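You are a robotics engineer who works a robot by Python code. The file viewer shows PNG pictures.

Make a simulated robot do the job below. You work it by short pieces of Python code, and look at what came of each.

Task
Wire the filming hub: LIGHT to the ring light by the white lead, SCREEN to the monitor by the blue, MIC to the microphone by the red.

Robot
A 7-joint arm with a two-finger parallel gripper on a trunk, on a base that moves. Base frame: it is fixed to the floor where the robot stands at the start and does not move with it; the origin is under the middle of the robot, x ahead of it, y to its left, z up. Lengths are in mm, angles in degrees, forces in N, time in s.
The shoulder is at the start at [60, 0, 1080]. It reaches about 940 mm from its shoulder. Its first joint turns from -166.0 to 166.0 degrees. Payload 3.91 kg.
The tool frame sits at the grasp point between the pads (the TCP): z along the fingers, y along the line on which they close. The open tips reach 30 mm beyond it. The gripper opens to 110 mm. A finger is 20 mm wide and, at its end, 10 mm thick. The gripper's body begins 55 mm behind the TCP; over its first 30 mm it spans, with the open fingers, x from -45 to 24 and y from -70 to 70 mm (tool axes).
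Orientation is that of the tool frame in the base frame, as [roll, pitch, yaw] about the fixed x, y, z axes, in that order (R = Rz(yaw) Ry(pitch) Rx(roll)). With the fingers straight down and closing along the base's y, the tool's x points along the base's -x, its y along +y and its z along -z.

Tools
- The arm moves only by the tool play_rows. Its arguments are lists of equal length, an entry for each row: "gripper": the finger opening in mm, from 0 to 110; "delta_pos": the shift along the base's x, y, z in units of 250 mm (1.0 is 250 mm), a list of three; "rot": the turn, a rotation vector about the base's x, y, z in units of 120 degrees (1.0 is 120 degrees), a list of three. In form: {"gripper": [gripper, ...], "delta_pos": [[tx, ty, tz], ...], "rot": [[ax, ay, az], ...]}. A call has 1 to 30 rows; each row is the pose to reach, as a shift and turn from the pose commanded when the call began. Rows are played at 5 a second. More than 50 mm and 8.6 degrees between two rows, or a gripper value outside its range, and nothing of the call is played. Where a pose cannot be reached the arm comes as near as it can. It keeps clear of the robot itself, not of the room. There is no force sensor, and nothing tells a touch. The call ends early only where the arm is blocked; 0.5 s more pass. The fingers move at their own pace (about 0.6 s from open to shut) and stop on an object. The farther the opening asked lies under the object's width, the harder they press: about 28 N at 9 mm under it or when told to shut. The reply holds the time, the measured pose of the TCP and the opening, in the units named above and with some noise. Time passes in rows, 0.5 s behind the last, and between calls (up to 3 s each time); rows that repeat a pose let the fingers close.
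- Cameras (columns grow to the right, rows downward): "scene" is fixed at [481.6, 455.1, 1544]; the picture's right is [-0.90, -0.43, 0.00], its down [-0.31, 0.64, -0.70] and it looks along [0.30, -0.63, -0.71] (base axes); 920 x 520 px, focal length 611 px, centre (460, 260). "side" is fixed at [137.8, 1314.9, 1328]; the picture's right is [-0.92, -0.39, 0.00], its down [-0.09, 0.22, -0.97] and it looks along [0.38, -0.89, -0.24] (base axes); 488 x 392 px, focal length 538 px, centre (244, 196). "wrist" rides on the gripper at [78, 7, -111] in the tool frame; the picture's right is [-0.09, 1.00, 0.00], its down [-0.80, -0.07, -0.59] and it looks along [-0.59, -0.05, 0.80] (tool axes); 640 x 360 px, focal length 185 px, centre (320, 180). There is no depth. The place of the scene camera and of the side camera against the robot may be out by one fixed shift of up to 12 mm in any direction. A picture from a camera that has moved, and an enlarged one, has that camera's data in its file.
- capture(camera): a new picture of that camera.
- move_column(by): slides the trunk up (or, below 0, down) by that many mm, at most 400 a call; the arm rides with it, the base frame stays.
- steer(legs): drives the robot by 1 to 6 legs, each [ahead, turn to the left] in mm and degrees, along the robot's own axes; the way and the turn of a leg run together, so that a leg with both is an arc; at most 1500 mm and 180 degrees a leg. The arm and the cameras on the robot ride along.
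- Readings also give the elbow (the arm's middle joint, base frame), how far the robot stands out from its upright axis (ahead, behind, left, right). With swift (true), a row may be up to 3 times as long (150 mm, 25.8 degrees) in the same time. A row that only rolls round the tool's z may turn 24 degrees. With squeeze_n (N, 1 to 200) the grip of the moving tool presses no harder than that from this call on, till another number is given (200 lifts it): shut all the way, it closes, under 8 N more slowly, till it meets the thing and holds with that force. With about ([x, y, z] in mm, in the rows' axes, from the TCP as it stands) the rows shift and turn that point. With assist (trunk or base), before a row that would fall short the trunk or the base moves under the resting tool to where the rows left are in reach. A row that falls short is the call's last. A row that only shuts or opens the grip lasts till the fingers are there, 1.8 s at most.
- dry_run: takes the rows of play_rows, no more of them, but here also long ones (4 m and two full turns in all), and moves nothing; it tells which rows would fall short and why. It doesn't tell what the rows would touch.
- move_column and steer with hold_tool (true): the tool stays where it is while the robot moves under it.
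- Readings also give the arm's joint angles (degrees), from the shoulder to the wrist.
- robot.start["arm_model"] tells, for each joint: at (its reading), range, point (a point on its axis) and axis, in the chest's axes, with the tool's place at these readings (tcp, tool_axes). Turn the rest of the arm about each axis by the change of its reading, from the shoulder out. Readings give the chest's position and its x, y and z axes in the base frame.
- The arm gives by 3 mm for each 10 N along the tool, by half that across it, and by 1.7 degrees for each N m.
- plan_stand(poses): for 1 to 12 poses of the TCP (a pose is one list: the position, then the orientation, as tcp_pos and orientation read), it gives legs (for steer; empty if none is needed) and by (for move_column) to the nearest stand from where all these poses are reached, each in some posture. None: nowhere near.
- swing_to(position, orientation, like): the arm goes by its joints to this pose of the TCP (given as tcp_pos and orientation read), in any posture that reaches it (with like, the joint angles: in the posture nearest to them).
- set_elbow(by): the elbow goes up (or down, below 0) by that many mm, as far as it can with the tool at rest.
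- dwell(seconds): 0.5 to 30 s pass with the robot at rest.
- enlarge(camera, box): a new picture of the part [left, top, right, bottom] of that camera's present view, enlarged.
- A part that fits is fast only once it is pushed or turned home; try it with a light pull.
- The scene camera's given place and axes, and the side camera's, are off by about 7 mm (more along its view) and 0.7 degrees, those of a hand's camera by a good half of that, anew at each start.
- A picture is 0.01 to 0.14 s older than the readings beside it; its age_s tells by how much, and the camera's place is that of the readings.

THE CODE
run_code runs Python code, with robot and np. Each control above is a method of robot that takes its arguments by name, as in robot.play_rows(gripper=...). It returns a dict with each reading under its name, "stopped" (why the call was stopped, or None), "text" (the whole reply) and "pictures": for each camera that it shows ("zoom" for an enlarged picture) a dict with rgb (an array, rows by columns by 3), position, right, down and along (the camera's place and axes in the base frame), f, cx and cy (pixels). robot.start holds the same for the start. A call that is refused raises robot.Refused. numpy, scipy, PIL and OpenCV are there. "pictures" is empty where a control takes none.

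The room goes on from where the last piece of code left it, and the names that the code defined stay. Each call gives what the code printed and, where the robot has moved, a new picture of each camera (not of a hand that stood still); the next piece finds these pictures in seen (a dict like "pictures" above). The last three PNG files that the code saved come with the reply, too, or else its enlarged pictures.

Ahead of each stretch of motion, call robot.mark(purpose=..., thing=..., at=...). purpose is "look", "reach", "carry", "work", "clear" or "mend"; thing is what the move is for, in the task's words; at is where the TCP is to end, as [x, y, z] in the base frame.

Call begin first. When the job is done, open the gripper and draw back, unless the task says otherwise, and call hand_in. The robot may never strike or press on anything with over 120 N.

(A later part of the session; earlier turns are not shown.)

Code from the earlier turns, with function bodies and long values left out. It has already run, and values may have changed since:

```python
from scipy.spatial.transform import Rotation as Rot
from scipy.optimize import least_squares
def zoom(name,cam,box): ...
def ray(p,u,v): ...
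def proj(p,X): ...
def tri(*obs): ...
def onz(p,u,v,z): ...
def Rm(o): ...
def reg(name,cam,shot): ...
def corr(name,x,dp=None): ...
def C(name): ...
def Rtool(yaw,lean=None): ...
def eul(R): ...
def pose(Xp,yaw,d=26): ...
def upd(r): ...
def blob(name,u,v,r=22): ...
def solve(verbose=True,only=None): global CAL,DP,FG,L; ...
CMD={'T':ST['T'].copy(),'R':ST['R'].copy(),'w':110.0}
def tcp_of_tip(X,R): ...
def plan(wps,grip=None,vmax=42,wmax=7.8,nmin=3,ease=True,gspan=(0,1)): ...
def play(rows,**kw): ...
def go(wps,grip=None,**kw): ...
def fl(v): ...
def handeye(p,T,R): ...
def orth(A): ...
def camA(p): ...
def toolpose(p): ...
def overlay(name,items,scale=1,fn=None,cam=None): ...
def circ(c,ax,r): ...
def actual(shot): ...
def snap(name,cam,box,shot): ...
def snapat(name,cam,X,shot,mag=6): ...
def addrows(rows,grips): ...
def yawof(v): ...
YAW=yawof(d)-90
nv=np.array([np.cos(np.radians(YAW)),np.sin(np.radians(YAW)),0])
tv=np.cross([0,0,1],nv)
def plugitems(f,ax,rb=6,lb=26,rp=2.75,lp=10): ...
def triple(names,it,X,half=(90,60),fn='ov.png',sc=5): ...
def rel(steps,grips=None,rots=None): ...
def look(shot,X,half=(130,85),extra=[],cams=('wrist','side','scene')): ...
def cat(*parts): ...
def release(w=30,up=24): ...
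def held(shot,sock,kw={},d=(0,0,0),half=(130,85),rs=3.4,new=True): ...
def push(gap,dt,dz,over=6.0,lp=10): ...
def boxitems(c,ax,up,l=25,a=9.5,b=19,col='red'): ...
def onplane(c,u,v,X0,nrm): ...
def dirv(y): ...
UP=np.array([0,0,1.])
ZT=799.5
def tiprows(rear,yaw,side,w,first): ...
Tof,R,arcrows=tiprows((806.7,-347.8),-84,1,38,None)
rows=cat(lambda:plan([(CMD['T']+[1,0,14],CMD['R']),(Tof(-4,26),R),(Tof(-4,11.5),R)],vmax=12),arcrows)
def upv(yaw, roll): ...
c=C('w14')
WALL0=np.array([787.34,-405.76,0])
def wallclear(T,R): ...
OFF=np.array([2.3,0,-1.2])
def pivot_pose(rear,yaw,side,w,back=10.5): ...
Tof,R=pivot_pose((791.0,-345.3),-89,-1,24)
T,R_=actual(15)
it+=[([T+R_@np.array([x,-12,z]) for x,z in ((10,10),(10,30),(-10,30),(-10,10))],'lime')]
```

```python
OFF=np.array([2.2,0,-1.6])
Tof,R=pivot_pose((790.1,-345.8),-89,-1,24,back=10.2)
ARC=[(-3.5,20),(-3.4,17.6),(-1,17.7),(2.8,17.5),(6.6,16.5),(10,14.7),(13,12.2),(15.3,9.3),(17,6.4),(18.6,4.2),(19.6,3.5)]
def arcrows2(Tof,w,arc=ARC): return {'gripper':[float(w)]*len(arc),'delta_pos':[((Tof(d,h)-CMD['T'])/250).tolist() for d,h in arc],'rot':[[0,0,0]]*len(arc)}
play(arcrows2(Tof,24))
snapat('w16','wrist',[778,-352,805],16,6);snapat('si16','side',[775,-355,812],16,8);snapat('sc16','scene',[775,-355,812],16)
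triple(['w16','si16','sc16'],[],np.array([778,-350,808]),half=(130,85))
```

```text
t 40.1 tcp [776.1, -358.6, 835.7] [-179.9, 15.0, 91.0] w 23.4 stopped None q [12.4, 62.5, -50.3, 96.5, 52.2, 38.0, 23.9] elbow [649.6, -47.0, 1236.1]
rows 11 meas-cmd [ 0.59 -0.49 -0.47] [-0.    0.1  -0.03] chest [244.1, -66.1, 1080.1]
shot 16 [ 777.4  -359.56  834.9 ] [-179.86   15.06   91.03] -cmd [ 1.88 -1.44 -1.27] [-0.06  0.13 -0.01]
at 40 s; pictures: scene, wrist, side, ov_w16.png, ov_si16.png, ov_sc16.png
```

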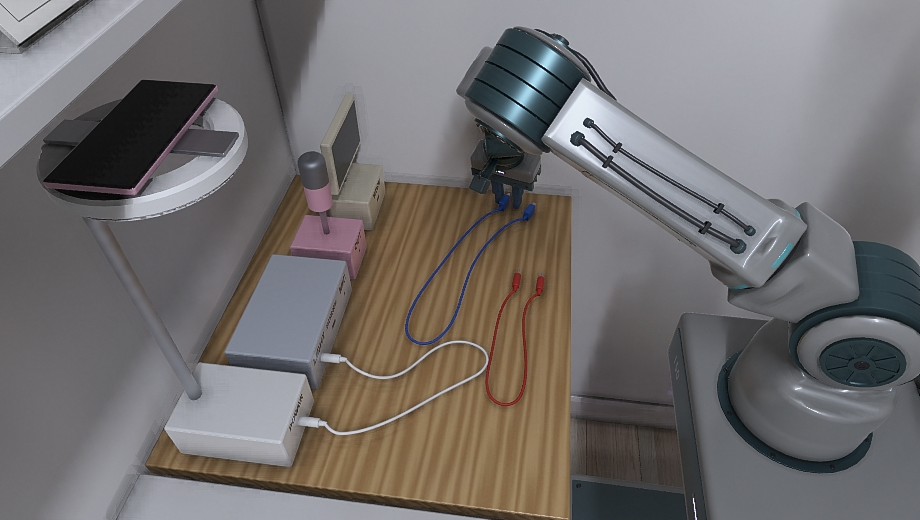

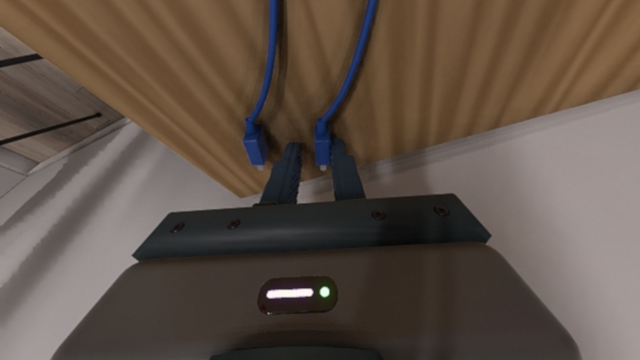

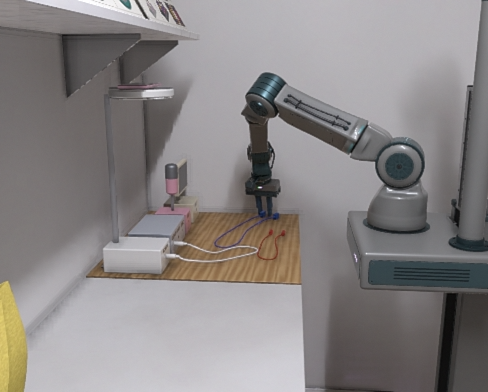

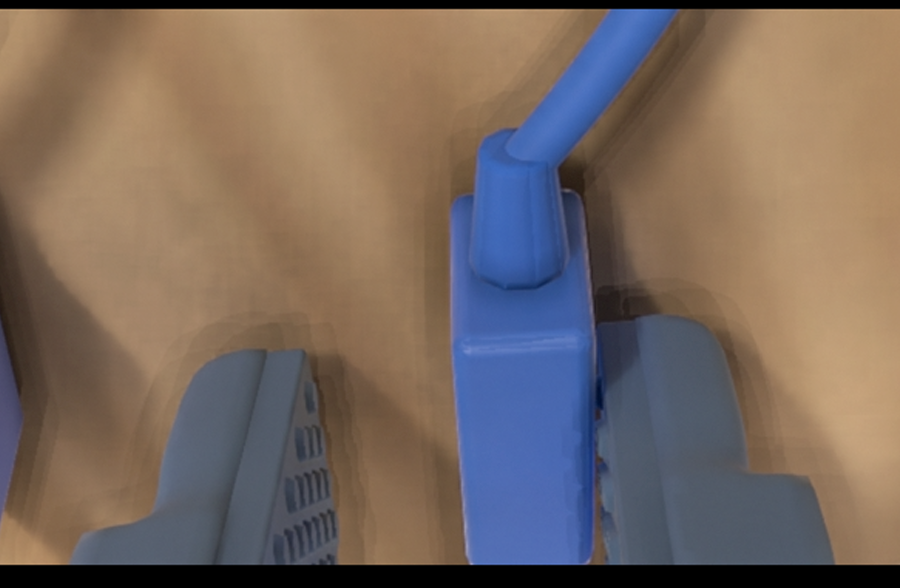

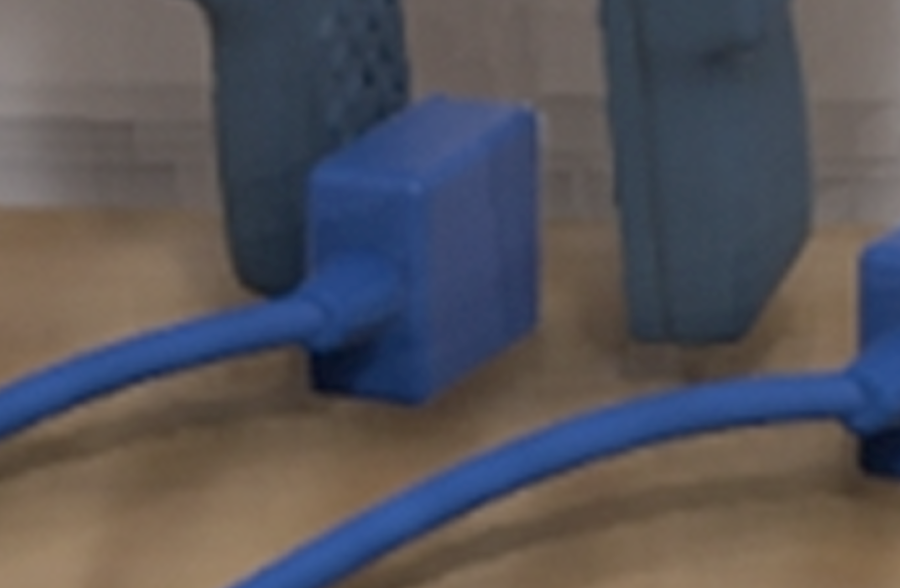

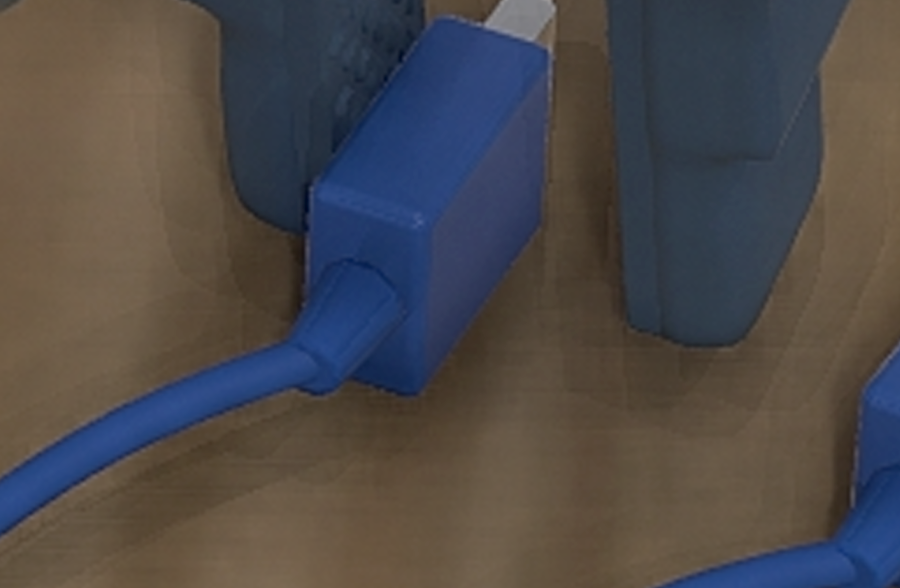

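```python
T,R_=actual(16)
it=boxitems(np.array([784.4,-345.0,809.0])+25*dirv(-90),dirv(-90),UP,l=25,a=10,b=19)
for s in(1,-1): it+=[([CMD['T']+OFF+CMD['R']@np.array([x,s*12.3,z]) for x,z in ((10,10),(10,30),(-10,30),(-10,10))],'lime')]
triple(['w16','si16','sc16'],it,np.array([780,-355,810]),half=(110,72))
```

```text
at 40 s; pictures: ov_w16.png, ov_si16.png, ov_sc16.png
```

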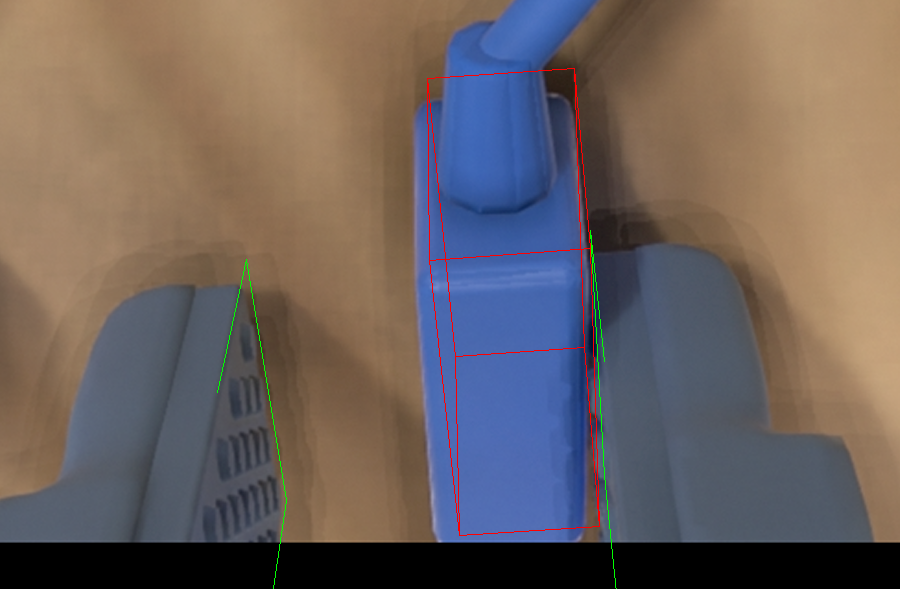

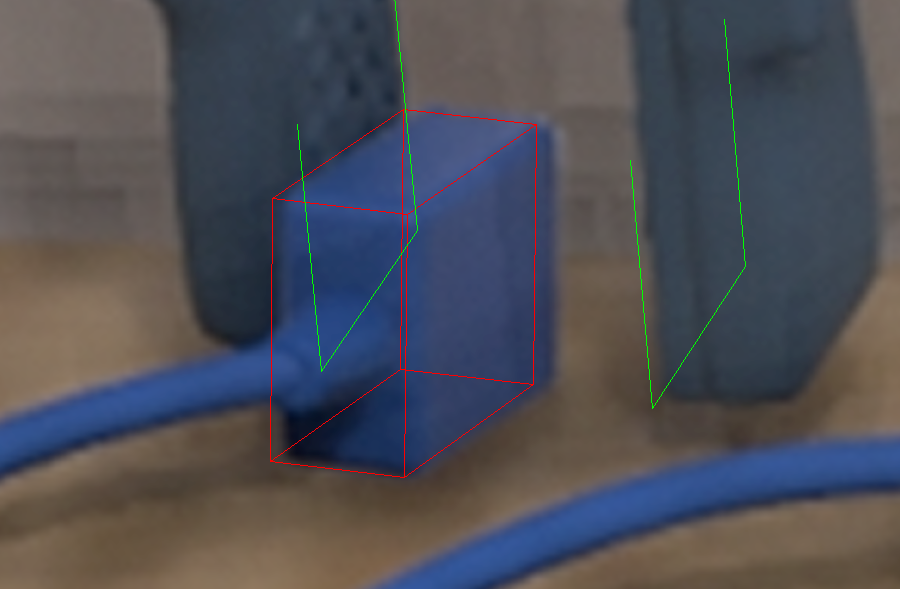

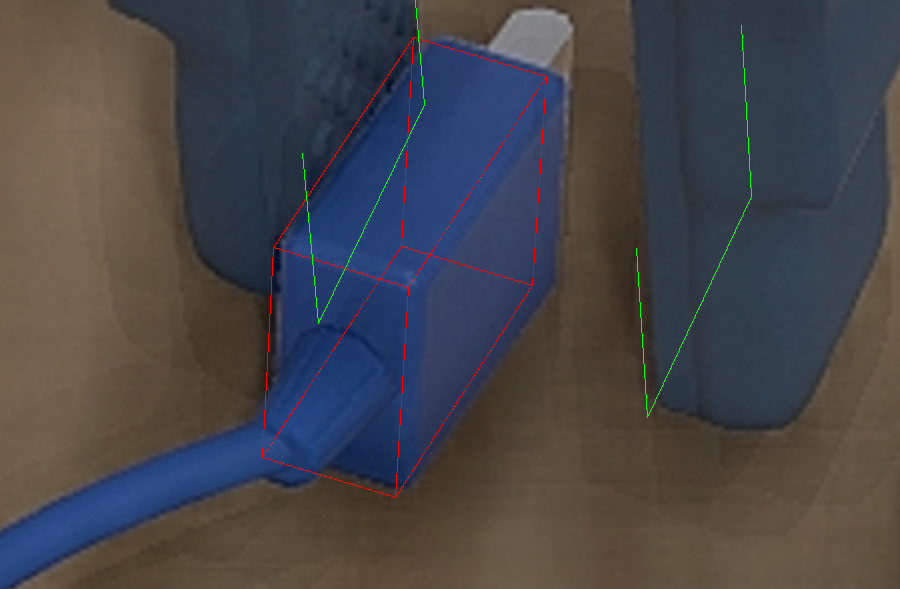

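```python
OFF=np.array([1.7,0,-1.2])
def hand_at(O,yaw,phi,x,h,w):
    """O: point on the plug's pivot edge; the rear tip corner of the upper (+y) finger goes x to the plug's right and h up"""
    ax=dirv(yaw);Xd=np.cross(ax,UP);R=Rot.from_rotvec(ax*np.radians(phi)).as_matrix()@Rtool(yaw)
    return np.array([O[0],O[1],ZT])+x*Xd+h*UP-R@np.array([10,w/2,30])-OFF,R
def face(theta,s,v=10):
    t=np.radians(theta);return -v*np.cos(t)+s*np.sin(t),v*np.sin(t)+s*np.cos(t)
def lowest(T,R,w):
    pts_=[(x,y,z) for x in(-24,24) for y in(-70,70) for z in(-55,-110)]+[(x,y,30) for x in(-10,10) for y in (-w/2-10,w/2+10)]+[(x,y,8) for x in(-10,10) for y in (-w/2-15,w/2+15)]
    return min((T+OFF+R@np.array(p,float))[2]-ZT for p in pts_)
O0=np.array([783.3-5,-355.8]);Tg,Rg=hand_at(O0,-90,0,-10,12,10)
YL=-65;OL=np.array([886.2,-285.8,0])+5*np.cross(dirv(YL),UP)-2.3*dirv(YL)
x,h=face(50,12.5)
W1=hand_at(OL,YL,50,x,h+2,10)
print(lowest(*W1,10),wallclear(W1[0]+OFF,W1[1]))
Om=0.45*O0+0.55*OL[:2]
Wm=hand_at(Om+[0,6],-76,16,-5,32,10);Wn=hand_at(OL,YL,46,x-1,h+12,10)
print(wallclear(Wm[0]+OFF,Wm[1]),wallclear(Wn[0]+OFF,Wn[1]))
robot.mark(purpose='mend',thing='blue lead, grip the first plug to lay it flat',at=fl(Tg+OFF))
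play(addrows(plan([(CMD['T']+[2.5,0,5],CMD['R']),(Tg,Rg)],grip=18,vmax=8),[0]))
rows=plan([(CMD['T']+[3,5,13],CMD['R']),Wm,Wn,W1],vmax=25)
print(robot.dry_run(**rows)['text'])
snapat('w17','wrist',[783,-355,812],17,6);snapat('si17','side',[783,-355,812],17,8)
triple(['w17','si17'],[],np.array([783,-355,812]),half=(110,72))
```

```text
2.3744006898920134 45.01387312146963
48.173567471645235 45.58857015723542
t 41.5 tcp [782.6, -357.8, 843.6] [-180.0, 15.1, 90.1] w 9.9 stopped None q [11.9, 62.6, -51.4, 95.3, 51.3, 39.8, 26.0] elbow [649.3, -45.1, 1234.3]
rows 4 meas-cmd [ 1.   -0.11 -0.67] [-0.1 -0.   0.1] chest [244.0, -66.0, 1080.1]
every row is in reach
shot 17 [ 783.22 -358.56  842.81] [-179.86   15.12   90.15] -cmd [ 1.62 -0.87 -1.45] [-0.12  0.13  0.12]
at 42 s; pictures: scene, wrist, side, ov_w17.png, ov_si17.png
```

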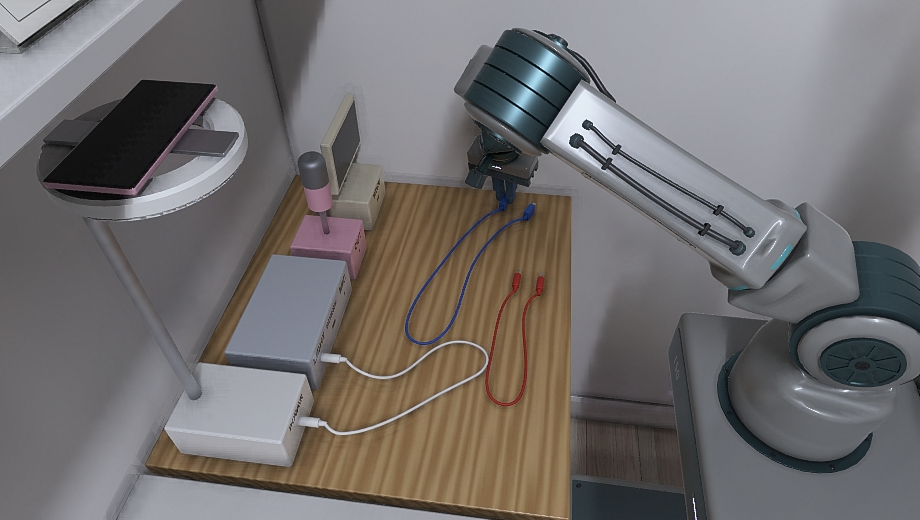

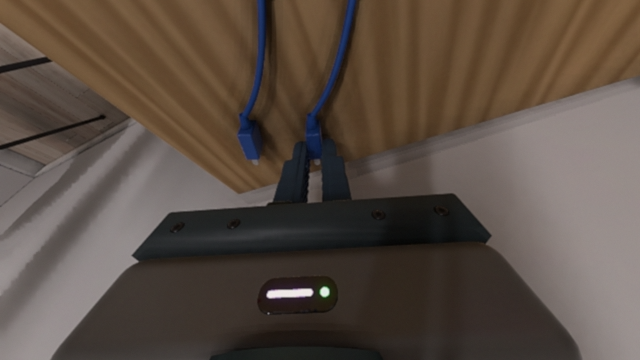

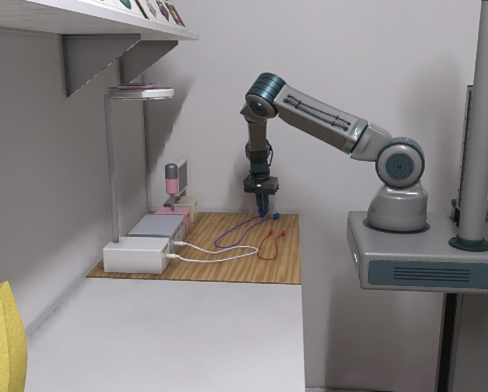

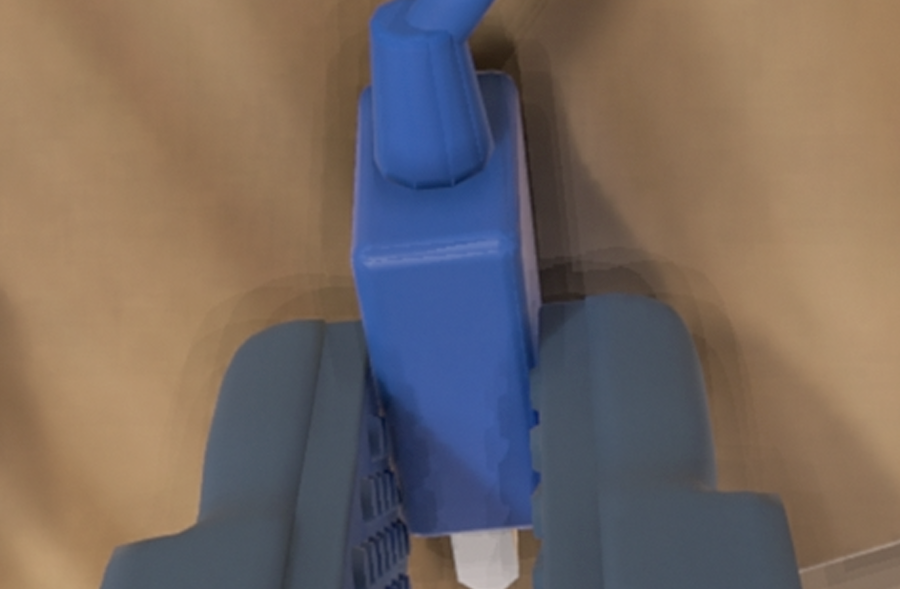

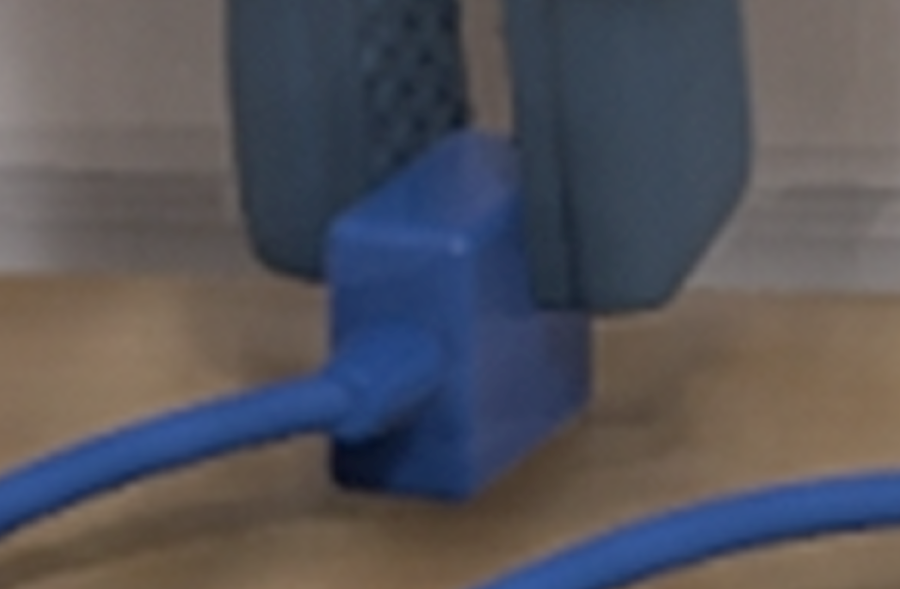

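```python
robot.mark(purpose='carry',thing='blue lead, first plug, to lay it flat',at=fl(W1[0]+OFF))
play(rows)
XL=np.array([OL[0],OL[1],808])
def lookat(shot,X,it=[],half=(130,85),wm=6):
    snapat(f'w{shot}','wrist',X,shot,wm);snapat(f'si{shot}','side',X,shot,8);snapat(f'sc{shot}','scene',X,shot)
    triple([f'w{shot}',f'si{shot}',f'sc{shot}'],it,X,half=half)
def plugbox(O,yaw,theta,dh=0):
    ax=dirv(yaw);Xd=np.cross(ax,UP);x,h=face(theta,9.5,5)
    c=np.array([O[0],O[1],ZT+dh])+x*Xd+h*UP+14.8*ax
    return boxitems(c,ax,upv(yaw,theta),l=25,a=10,b=19)
lookat(18,XL,plugbox(OL,YL,50,2))
```

```text
t 44.4 tcp [851.6, -299.9, 834.1] [129.1, 9.7, 103.3] w 9.9 stopped None q [40.9, 53.9, -14.0, 108.3, 126.0, 46.4, -74.3] elbow [595.2, -184.3, 1275.7]
rows 12 meas-cmd [-0.52  0.55 -0.76] [-0.14  0.04 -0.11] chest [244.0, -66.0, 1080.7]
shot 18 [ 853.23 -300.71  832.5 ] [129.03   9.7  103.3 ] -cmd [ 1.12 -0.26 -2.36] [-0.12 -0.02 -0.1 ]
at 44 s; pictures: scene, wrist, side, ov_w18.png, ov_si18.png, ov_sc18.png
```

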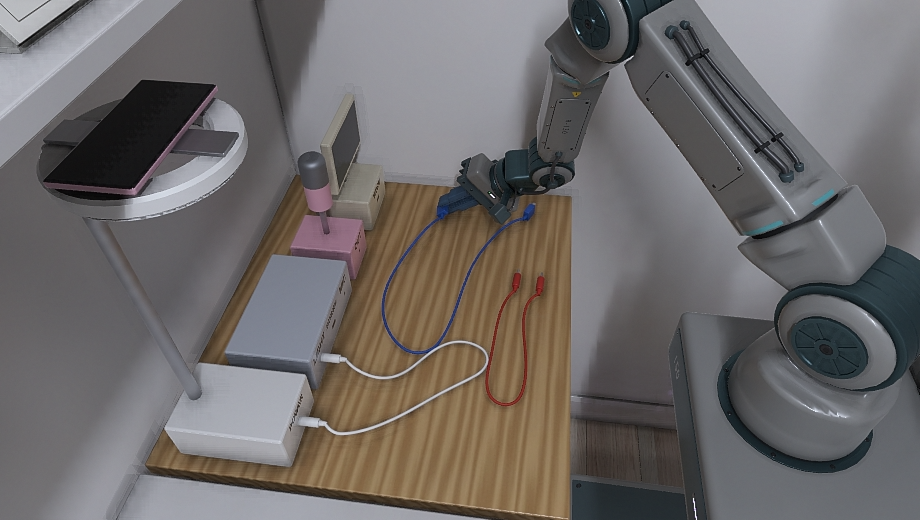

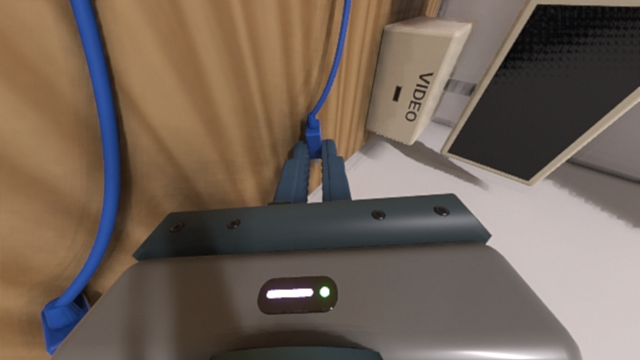

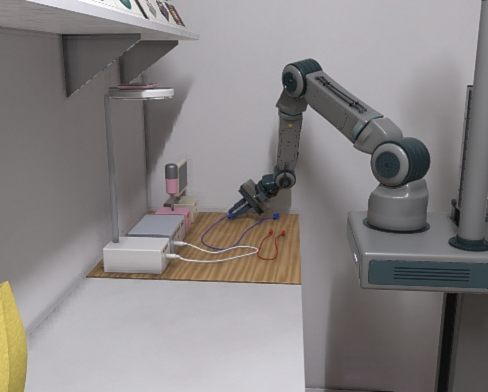

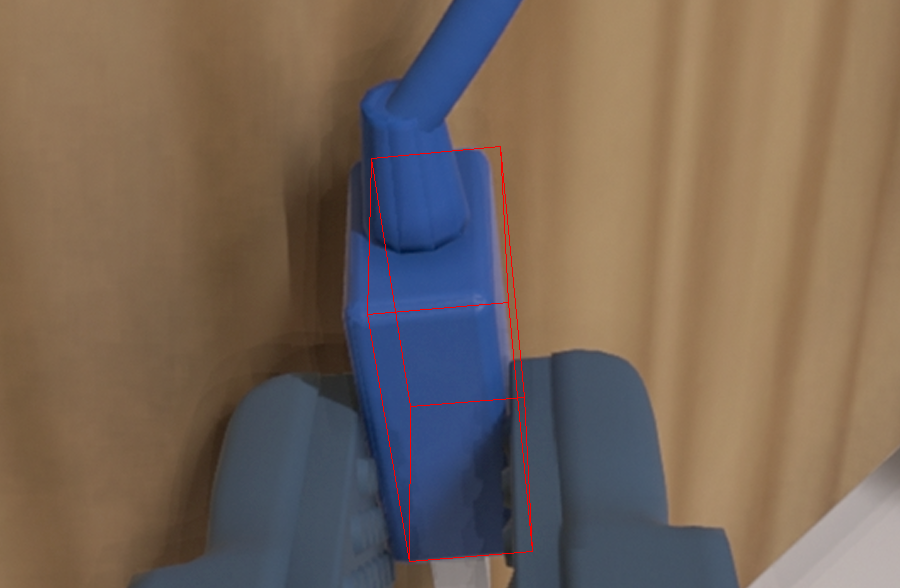

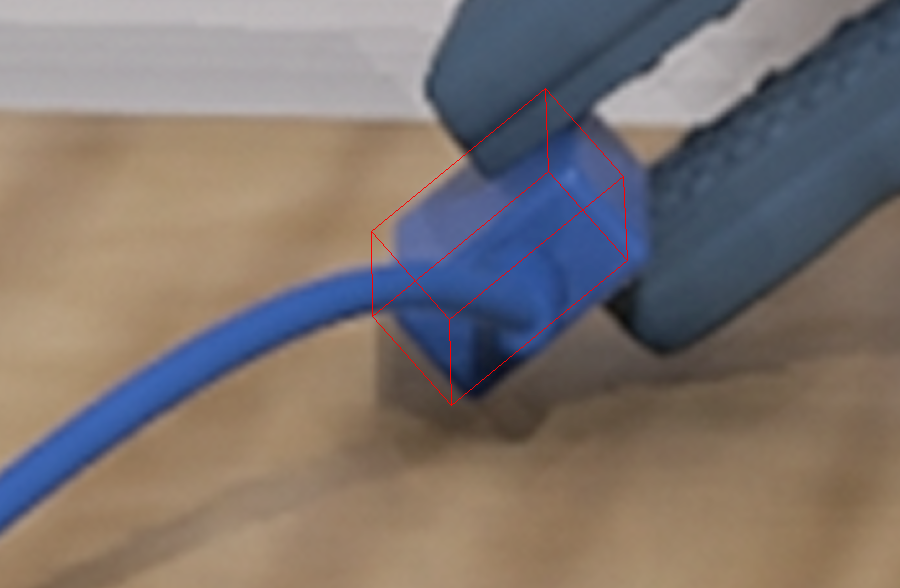

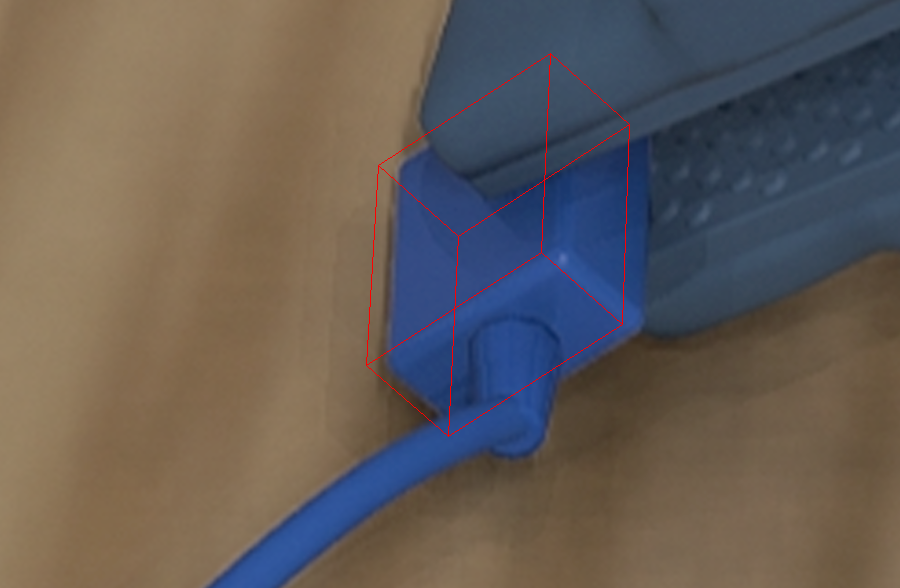

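```python
def poserows(ps):
    return {'gripper':[float(w) for T,R,w in ps],'delta_pos':[((T-CMD['T'])/250).tolist() for T,R,w in ps],
            'rot':[(np.degrees(Rot.from_matrix(R@CMD['R'].T).as_rotvec())/120).tolist() for T,R,w in ps]}
def stage(O,yaw,tab):
    ps=[]
    for phi,th,s,v,dh,w in tab:
        x,h=face(th,s,v);T,R=hand_at(O,yaw,phi,x,h+dh,w);ps.append((T,R,w));print(phi,round(lowest(T,R,w),1),end=' | ')
    print();return poserows(ps)
TAB1=[(48,50,12.8,11.8,2,14),(42,50,13.6,11.2,1.4,14),(35,50,14.5,10.8,.7,14),(28,51,15,10.4,0,14),(21,56,15,10.2,0,20)]
robot.mark(purpose='work',thing='blue lead, lay the first plug flat',at=fl(hand_at(OL,YL,0,13.3,10,28)[0]+OFF))
play(stage(OL,YL,TAB1))
lookat(19,XL,plugbox(OL+1.8*np.cross(dirv(YL),UP),YL,90,0))
```

```text
48 1.4 | 42 2.7 | 35 4.5 | 28 6.3 | 21 6.1 | 
t 45.8 tcp [856.9, -298.1, 846.0] [158.0, 13.9, 109.6] w 20.4 stopped None q [30.8, 49.5, -18.1, 100.4, 74.9, 19.1, -24.1] elbow [598.4, -131.5, 1300.5]
rows 5 meas-cmd [1.92 1.02 2.57] [ 0.18 -0.27  0.16] chest [242.9, -65.0, 1080.8]
shot 19 [ 855.53 -298.96  846.01] [157.92  13.9  109.63] -cmd [0.55 0.16 2.58] [ 0.21 -0.35  0.22]
at 46 s; pictures: scene, wrist, side, ov_w19.png, ov_si19.png, ov_sc19.png
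```

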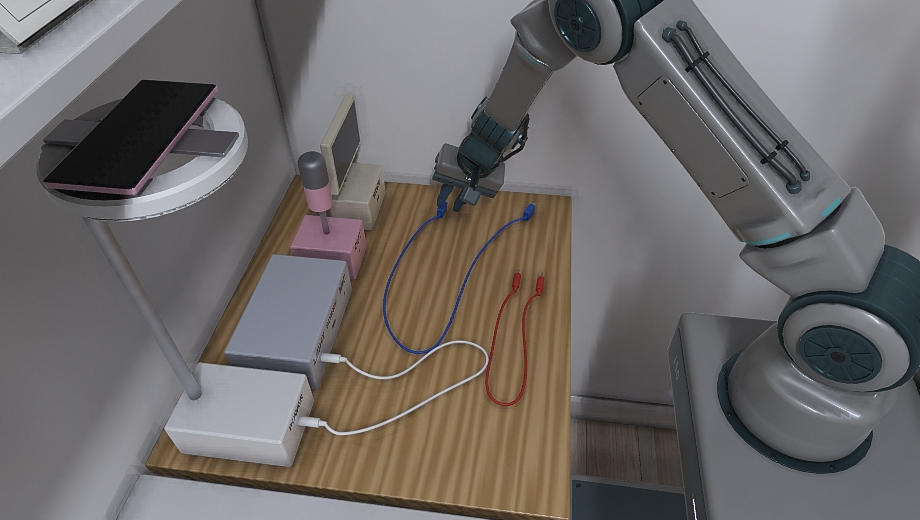

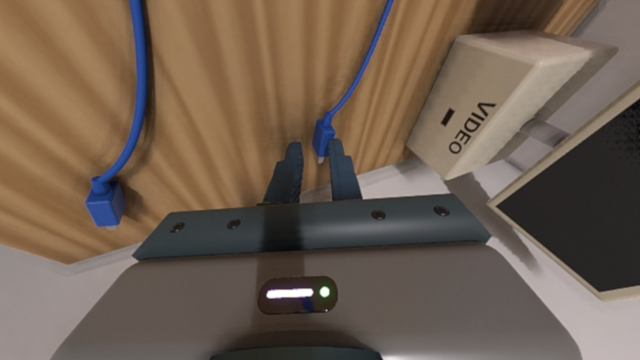

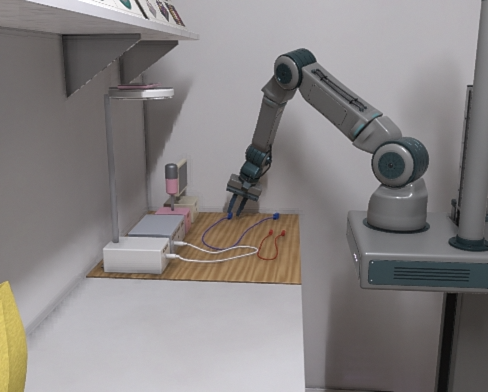

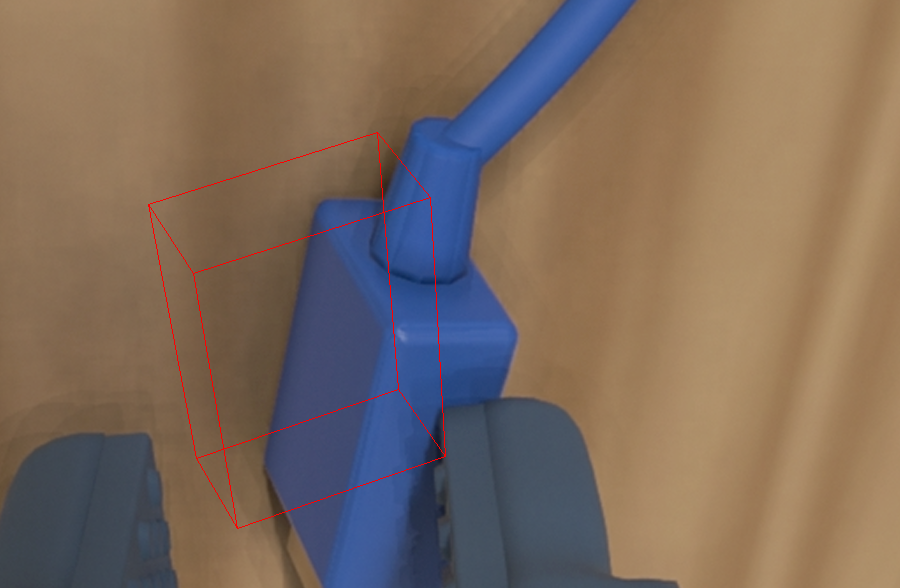

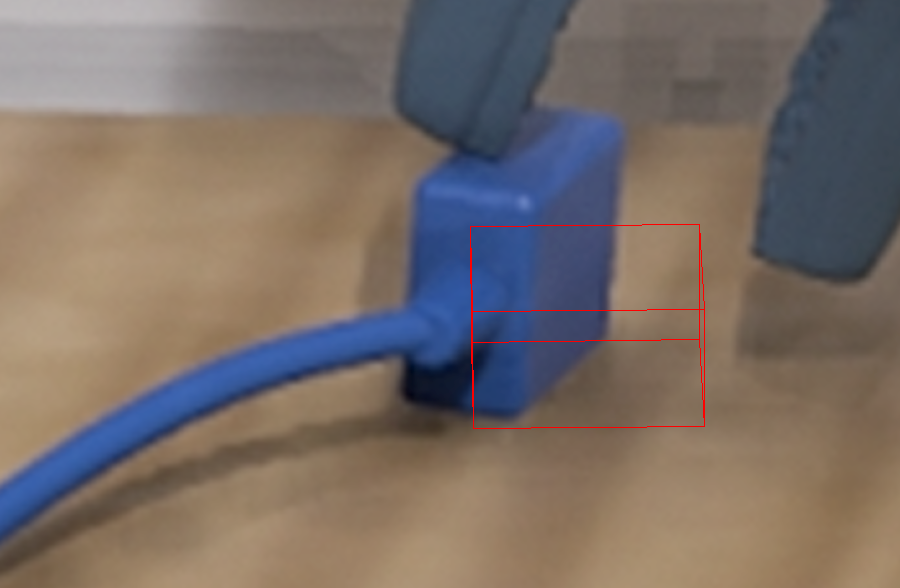

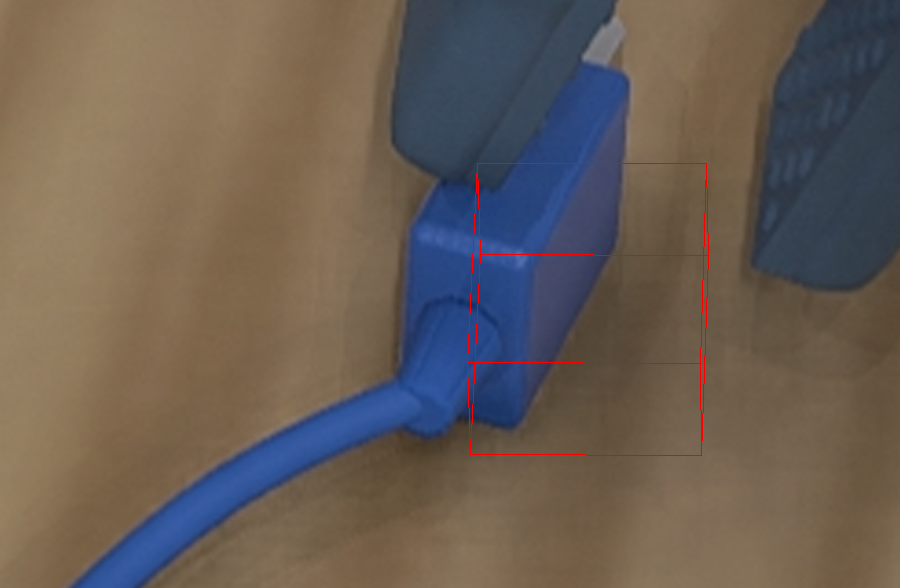

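```python
PW,PT,PL=19.6,10.5,25.0
def pbox(rear,yaw,theta=0,col='red'):
    """rear: centre of the rear face"""
    ax=dirv(yaw);return boxitems(np.array(rear,float)+PL*ax,ax,upv(yaw,theta),l=PL,a=PT,b=PW,col=col)
def ovpix(nm,X,half,uv):
    c=C(nm);u,v=proj(c,X);k=c['f']/np.linalg.norm(np.array(X)-c['position']);hw=half[0]*k/3.5;hh=half[1]*k/3.5;s=450/hw
    return np.array(uv)/s+[u-hw,v-hh]
def fitbox(obs,X,half,x0,free_roll=False):
    """obs: (picture, (front 0/1, left +1/-1, top +1/-1), overlay pixel)"""
    def res(x):
        yaw=x[2];th=x[3] if free_roll else 0;ax=dirv(yaw);up=upv(yaw,th);s=np.cross(up,ax);r=[]
        c=np.array([x[0],x[1],x[4] if free_roll else ZT+PW/2])
        for nm,(f,l,t),uv in obs:
            p=c+ax*(0.4+f*(PL-.8))+s*l*(PT/2-.4)+up*t*(PW/2-.4);cc=C(nm)
            r+=list((proj(cc,p)-ovpix(nm,X,half,uv))*np.linalg.norm(p-cc['position'])/cc['f']*(0.5 if nm[0]=='w' else 1))
        if not free_roll: r+=[x[3],x[4]]
        return r
    s=least_squares(res,x0);print(s.x,np.abs(s.fun).max());return s.x
obs=[('si19',(0,1,1),(420,184)),('si19',(0,-1,1),(528,200)),('si19',(0,-1,-1),(520,413)),('si19',(0,1,-1),(405,400)),('si19',(1,-1,1),(620,120)),('si19',(1,-1,-1),(608,325)),
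     ('sc19',(0,1,1),(414,228)),('sc19',(0,-1,1),(530,258)),('sc19',(0,-1,-1),(517,427)),('sc19',(1,-1,1),(627,75)),('sc19',(1,-1,-1),(617,248))]
x=fitbox(obs,XL,(130,85),[880,-275,-85,0,809.3],True)
triple(['w19','si19','sc19'],pbox([x[0],x[1],x[4]],x[2],x[3]),XL)
```

```text
[ 876.72 -280.71  -83.22    3.63  809.45] 0.8033418781785816
at 46 s; pictures: ov_w19.png, ov_si19.png, ov_sc19.png
```

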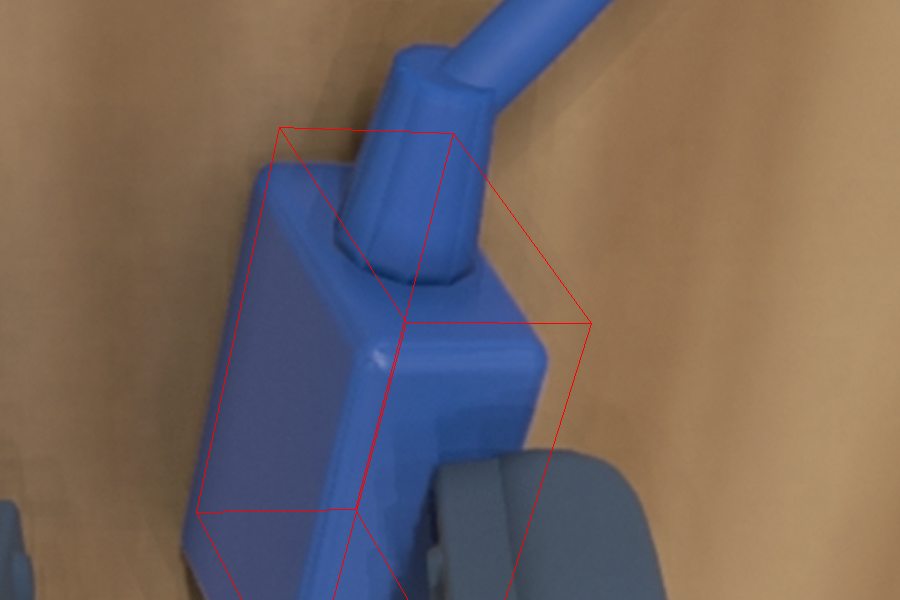

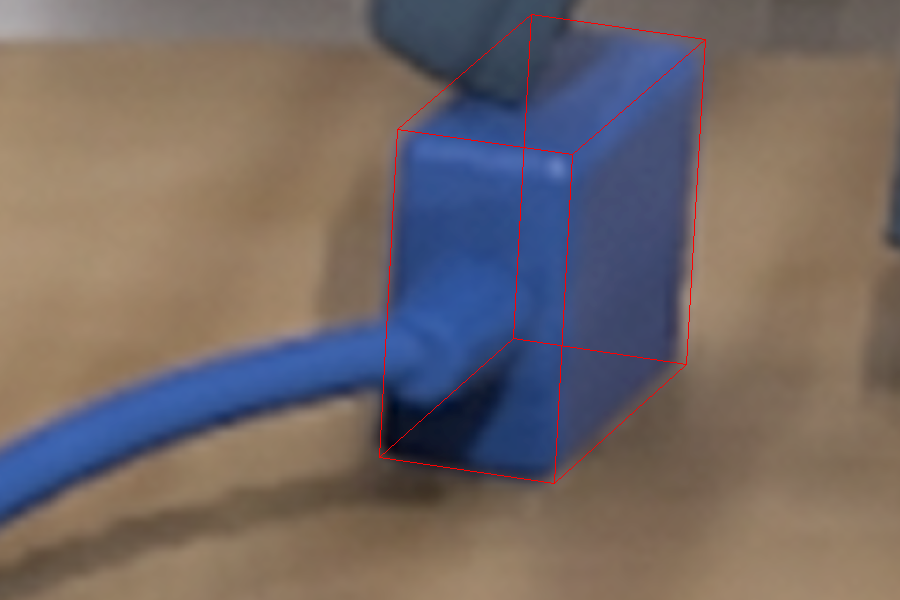

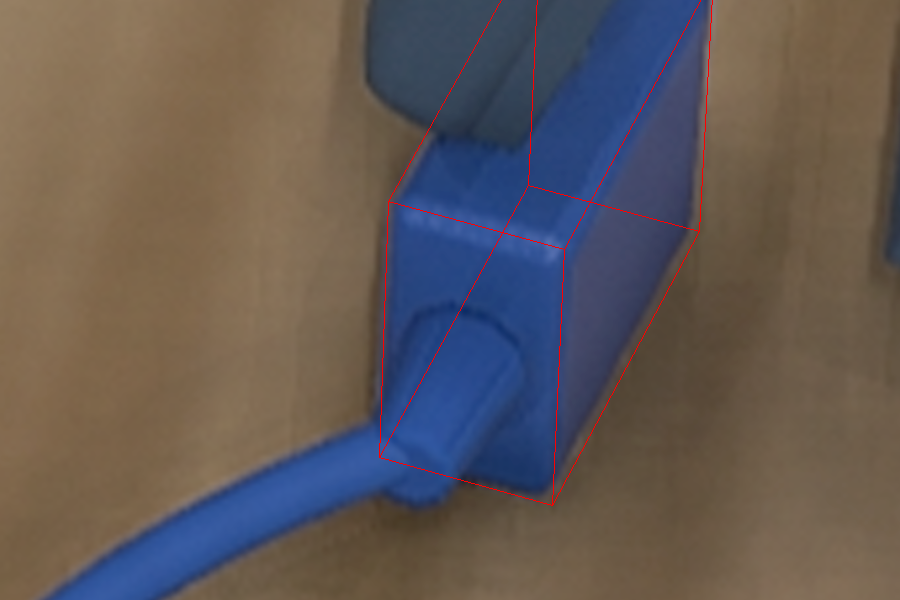

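```python
PW=19.3
def tipedge(rear,yaw,psi,x,h,w,mid=12.0):
    """rolling the plug to its left: the +y finger's inner tip edge x mm left of the plug's left lower edge, h up; hand rolled psi to the right"""
    ax=dirv(yaw);Xl=np.cross(UP,ax);R=Rot.from_rotvec(ax*np.radians(psi)).as_matrix()@Rtool(yaw,0)
    return np.array([rear[0],rear[1],ZT])+mid*ax+(PT/2+x)*Xl+h*UP-R@np.array([0,w/2,30])-OFF,R
OFF=np.array([1.0,0,-1.2])
REAR=(876.9,-280.7);YP=-83
Ws=tipedge(REAR,YP,25,-4.5,PW+4,22)
print(wallclear(Ws[0]+OFF,Ws[1]),lowest(*Ws,22))
We=tipedge(REAR,YP,0,20,3,22);print(wallclear(We[0]+OFF,We[1]))
Rv=Rtool(YAW,0);Tv=L['VIDEO']-7*nv+[0,0,28]
print(robot.dry_run(**poserows([(We[0],We[1],22),(Tv-30*nv,Rv,22),(Tv,Rv,22)]))['text'])
robot.mark(purpose='mend',thing='blue lead, lay the first plug flat',at=fl(We[0]+OFF))
go([(CMD['T']+[0,0,9],CMD['R']),Ws],grip=22,vmax=12,gspan=(0,.01))
def fingers(w=None,col='lime'):
    w=CMD['w'] if w is None else w
    return [([CMD['T']+OFF+CMD['R']@np.array([x,s*(w/2+.5),z]) for x,z in ((10,10),(10,30),(-10,30),(-10,10))],col) for s in(1,-1)]
XL=np.array([878,-290,812.])
lookat(20,XL,pbox([*REAR,ZT+PW/2],YP)+fingers())
```

```text
41.23376519116337 9.776215624297606
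28.511744952138635
every row is in reach
t 47.2 tcp [856.8, -294.9, 845.5] [154.9, 0.3, 96.9] w 22.6 stopped None q [31.0, 51.0, -21.2, 97.7, 73.2, 30.1, -5.7] elbow [604.5, -134.8, 1294.0]
rows 5 meas-cmd [ 1.17  0.38 -1.04] [-0.29 -0.14 -0.1 ] chest [244.5, -65.0, 1080.9]
shot 20 [ 857.94 -295.48  844.95] [154.93   0.29  96.86] -cmd [ 2.32 -0.2  -1.59] [-0.28 -0.1  -0.14]
at 47 s; pictures: scene, wrist, side, ov_w20.png, ov_si20.png, ov_sc20.png
```

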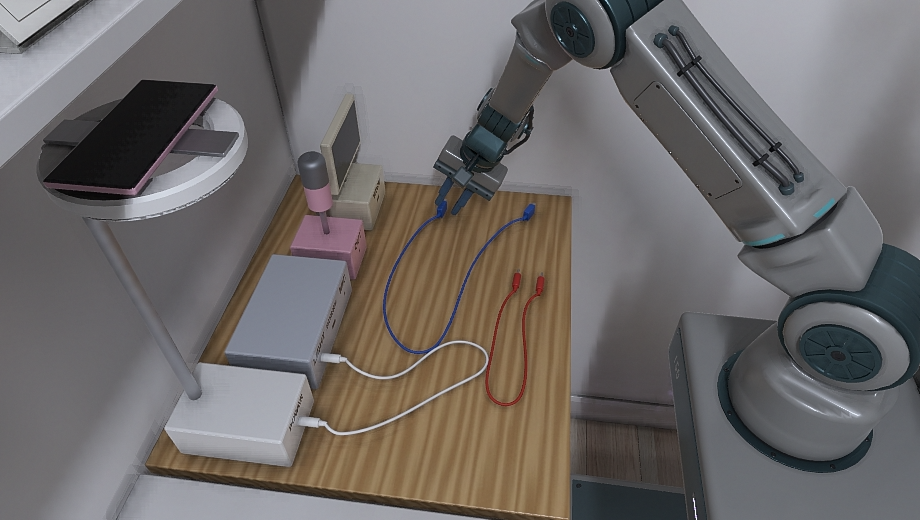

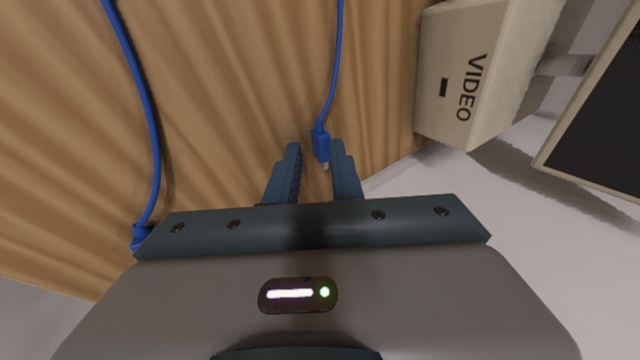

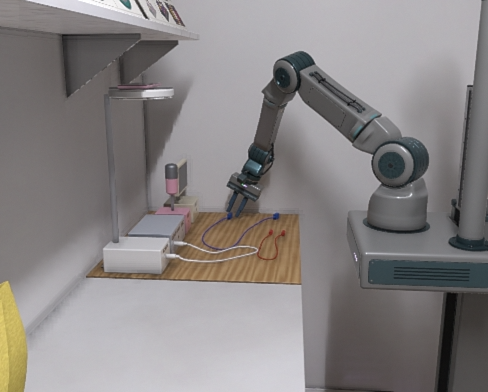

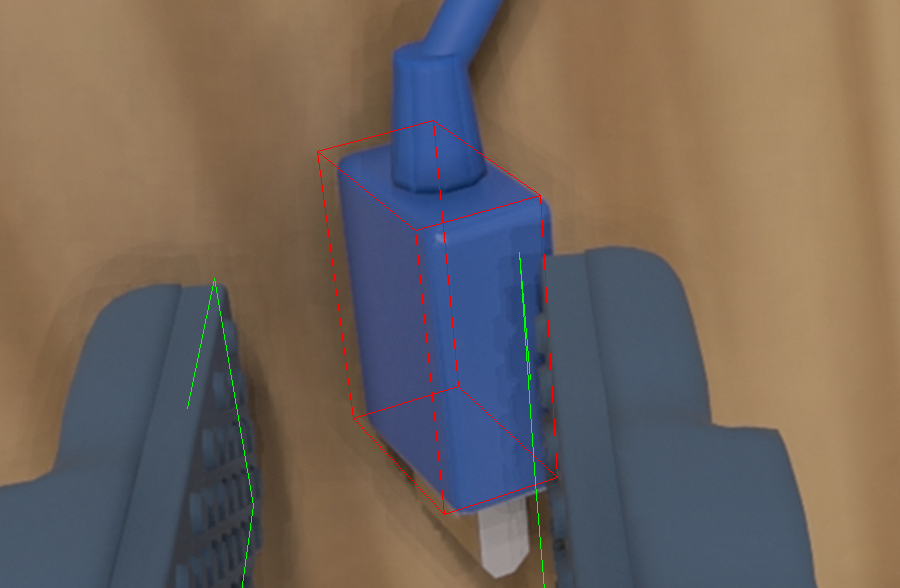

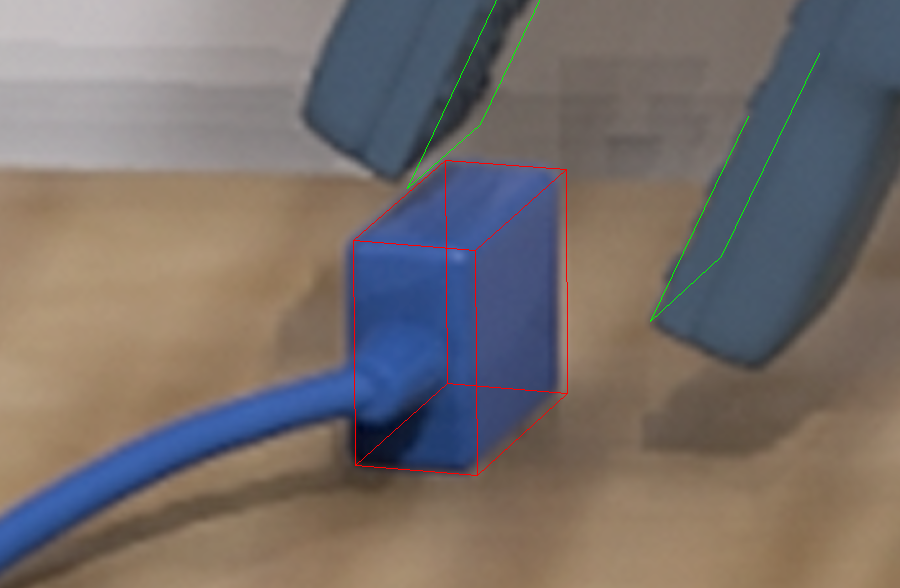

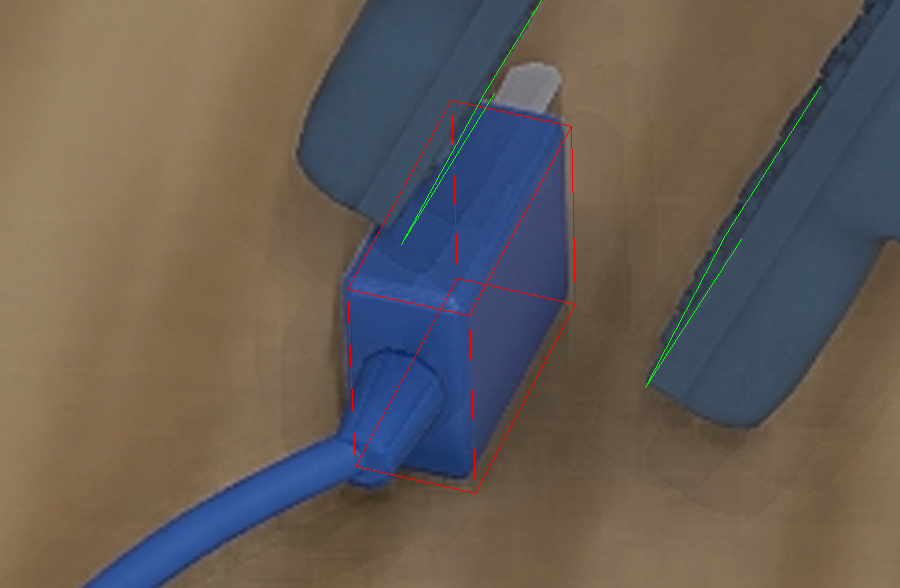

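```python
OFF=np.array([1.7,0,-0.8]);REAR=(877.3,-281.1)
def arcA(theta,pre=2.0,a=5.0):
    t=np.radians(theta);W=PW-pre;return W*np.sin(t)-a*np.cos(t),W*np.cos(t)+a*np.sin(t)
def arcposes(tab,w=22):
    ps=[]
    for th,pre,psi in tab:
        T,R=tipedge(REAR,YP,psi,*arcA(th,pre),w);ps.append((T,R,w));print(th,round(lowest(T,R,w),1),end=' | ')
    print();return poserows(ps)
def lbox(theta,dx=0):
    ax=dirv(YP);Xl=np.cross(UP,ax);t=np.radians(theta)
    c=np.array([*REAR,ZT])+(PT/2+dx+PW/2*np.sin(t)-PT/2*np.cos(t))*Xl+(PW/2*np.cos(t)+PT/2*np.sin(t))*UP
    return pbox(c,YP,-theta)
robot.mark(purpose='work',thing='blue lead, lay the first plug flat',at=fl(We[0]+OFF))
play(arcposes([(0,-1,25),(0,1.8,25),(8,2,25),(18,2,25),(28,2,25),(38,2,25)]))
XL=np.array([884,-290,810.])
lookat(21,XL,lbox(38))
```

```text
0 6.8 | 0 4.0 | 8 4.3 | 18 4.5 | 28 4.1 | 38 3.2 | 
t 48.8 tcp [867.5, -293.0, 840.7] [154.9, -0.1, 97.0] w 23.1 stopped None q [30.6, 52.6, -21.4, 95.3, 72.3, 30.7, -3.5] elbow [611.8, -131.8, 1284.2]
rows 6 meas-cmd [1.04 1.31 1.15] [ 0.11 -0.09 -0.  ] chest [244.3, -65.0, 1080.9]
shot 21 [ 869.81 -293.99  840.76] [154.92  -0.08  96.88] -cmd [3.36 0.32 1.21] [ 0.09 -0.07 -0.12]
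at 49 s; pictures: scene, wrist, side, ov_w21.png, ov_si21.png, ov_sc21.png
```

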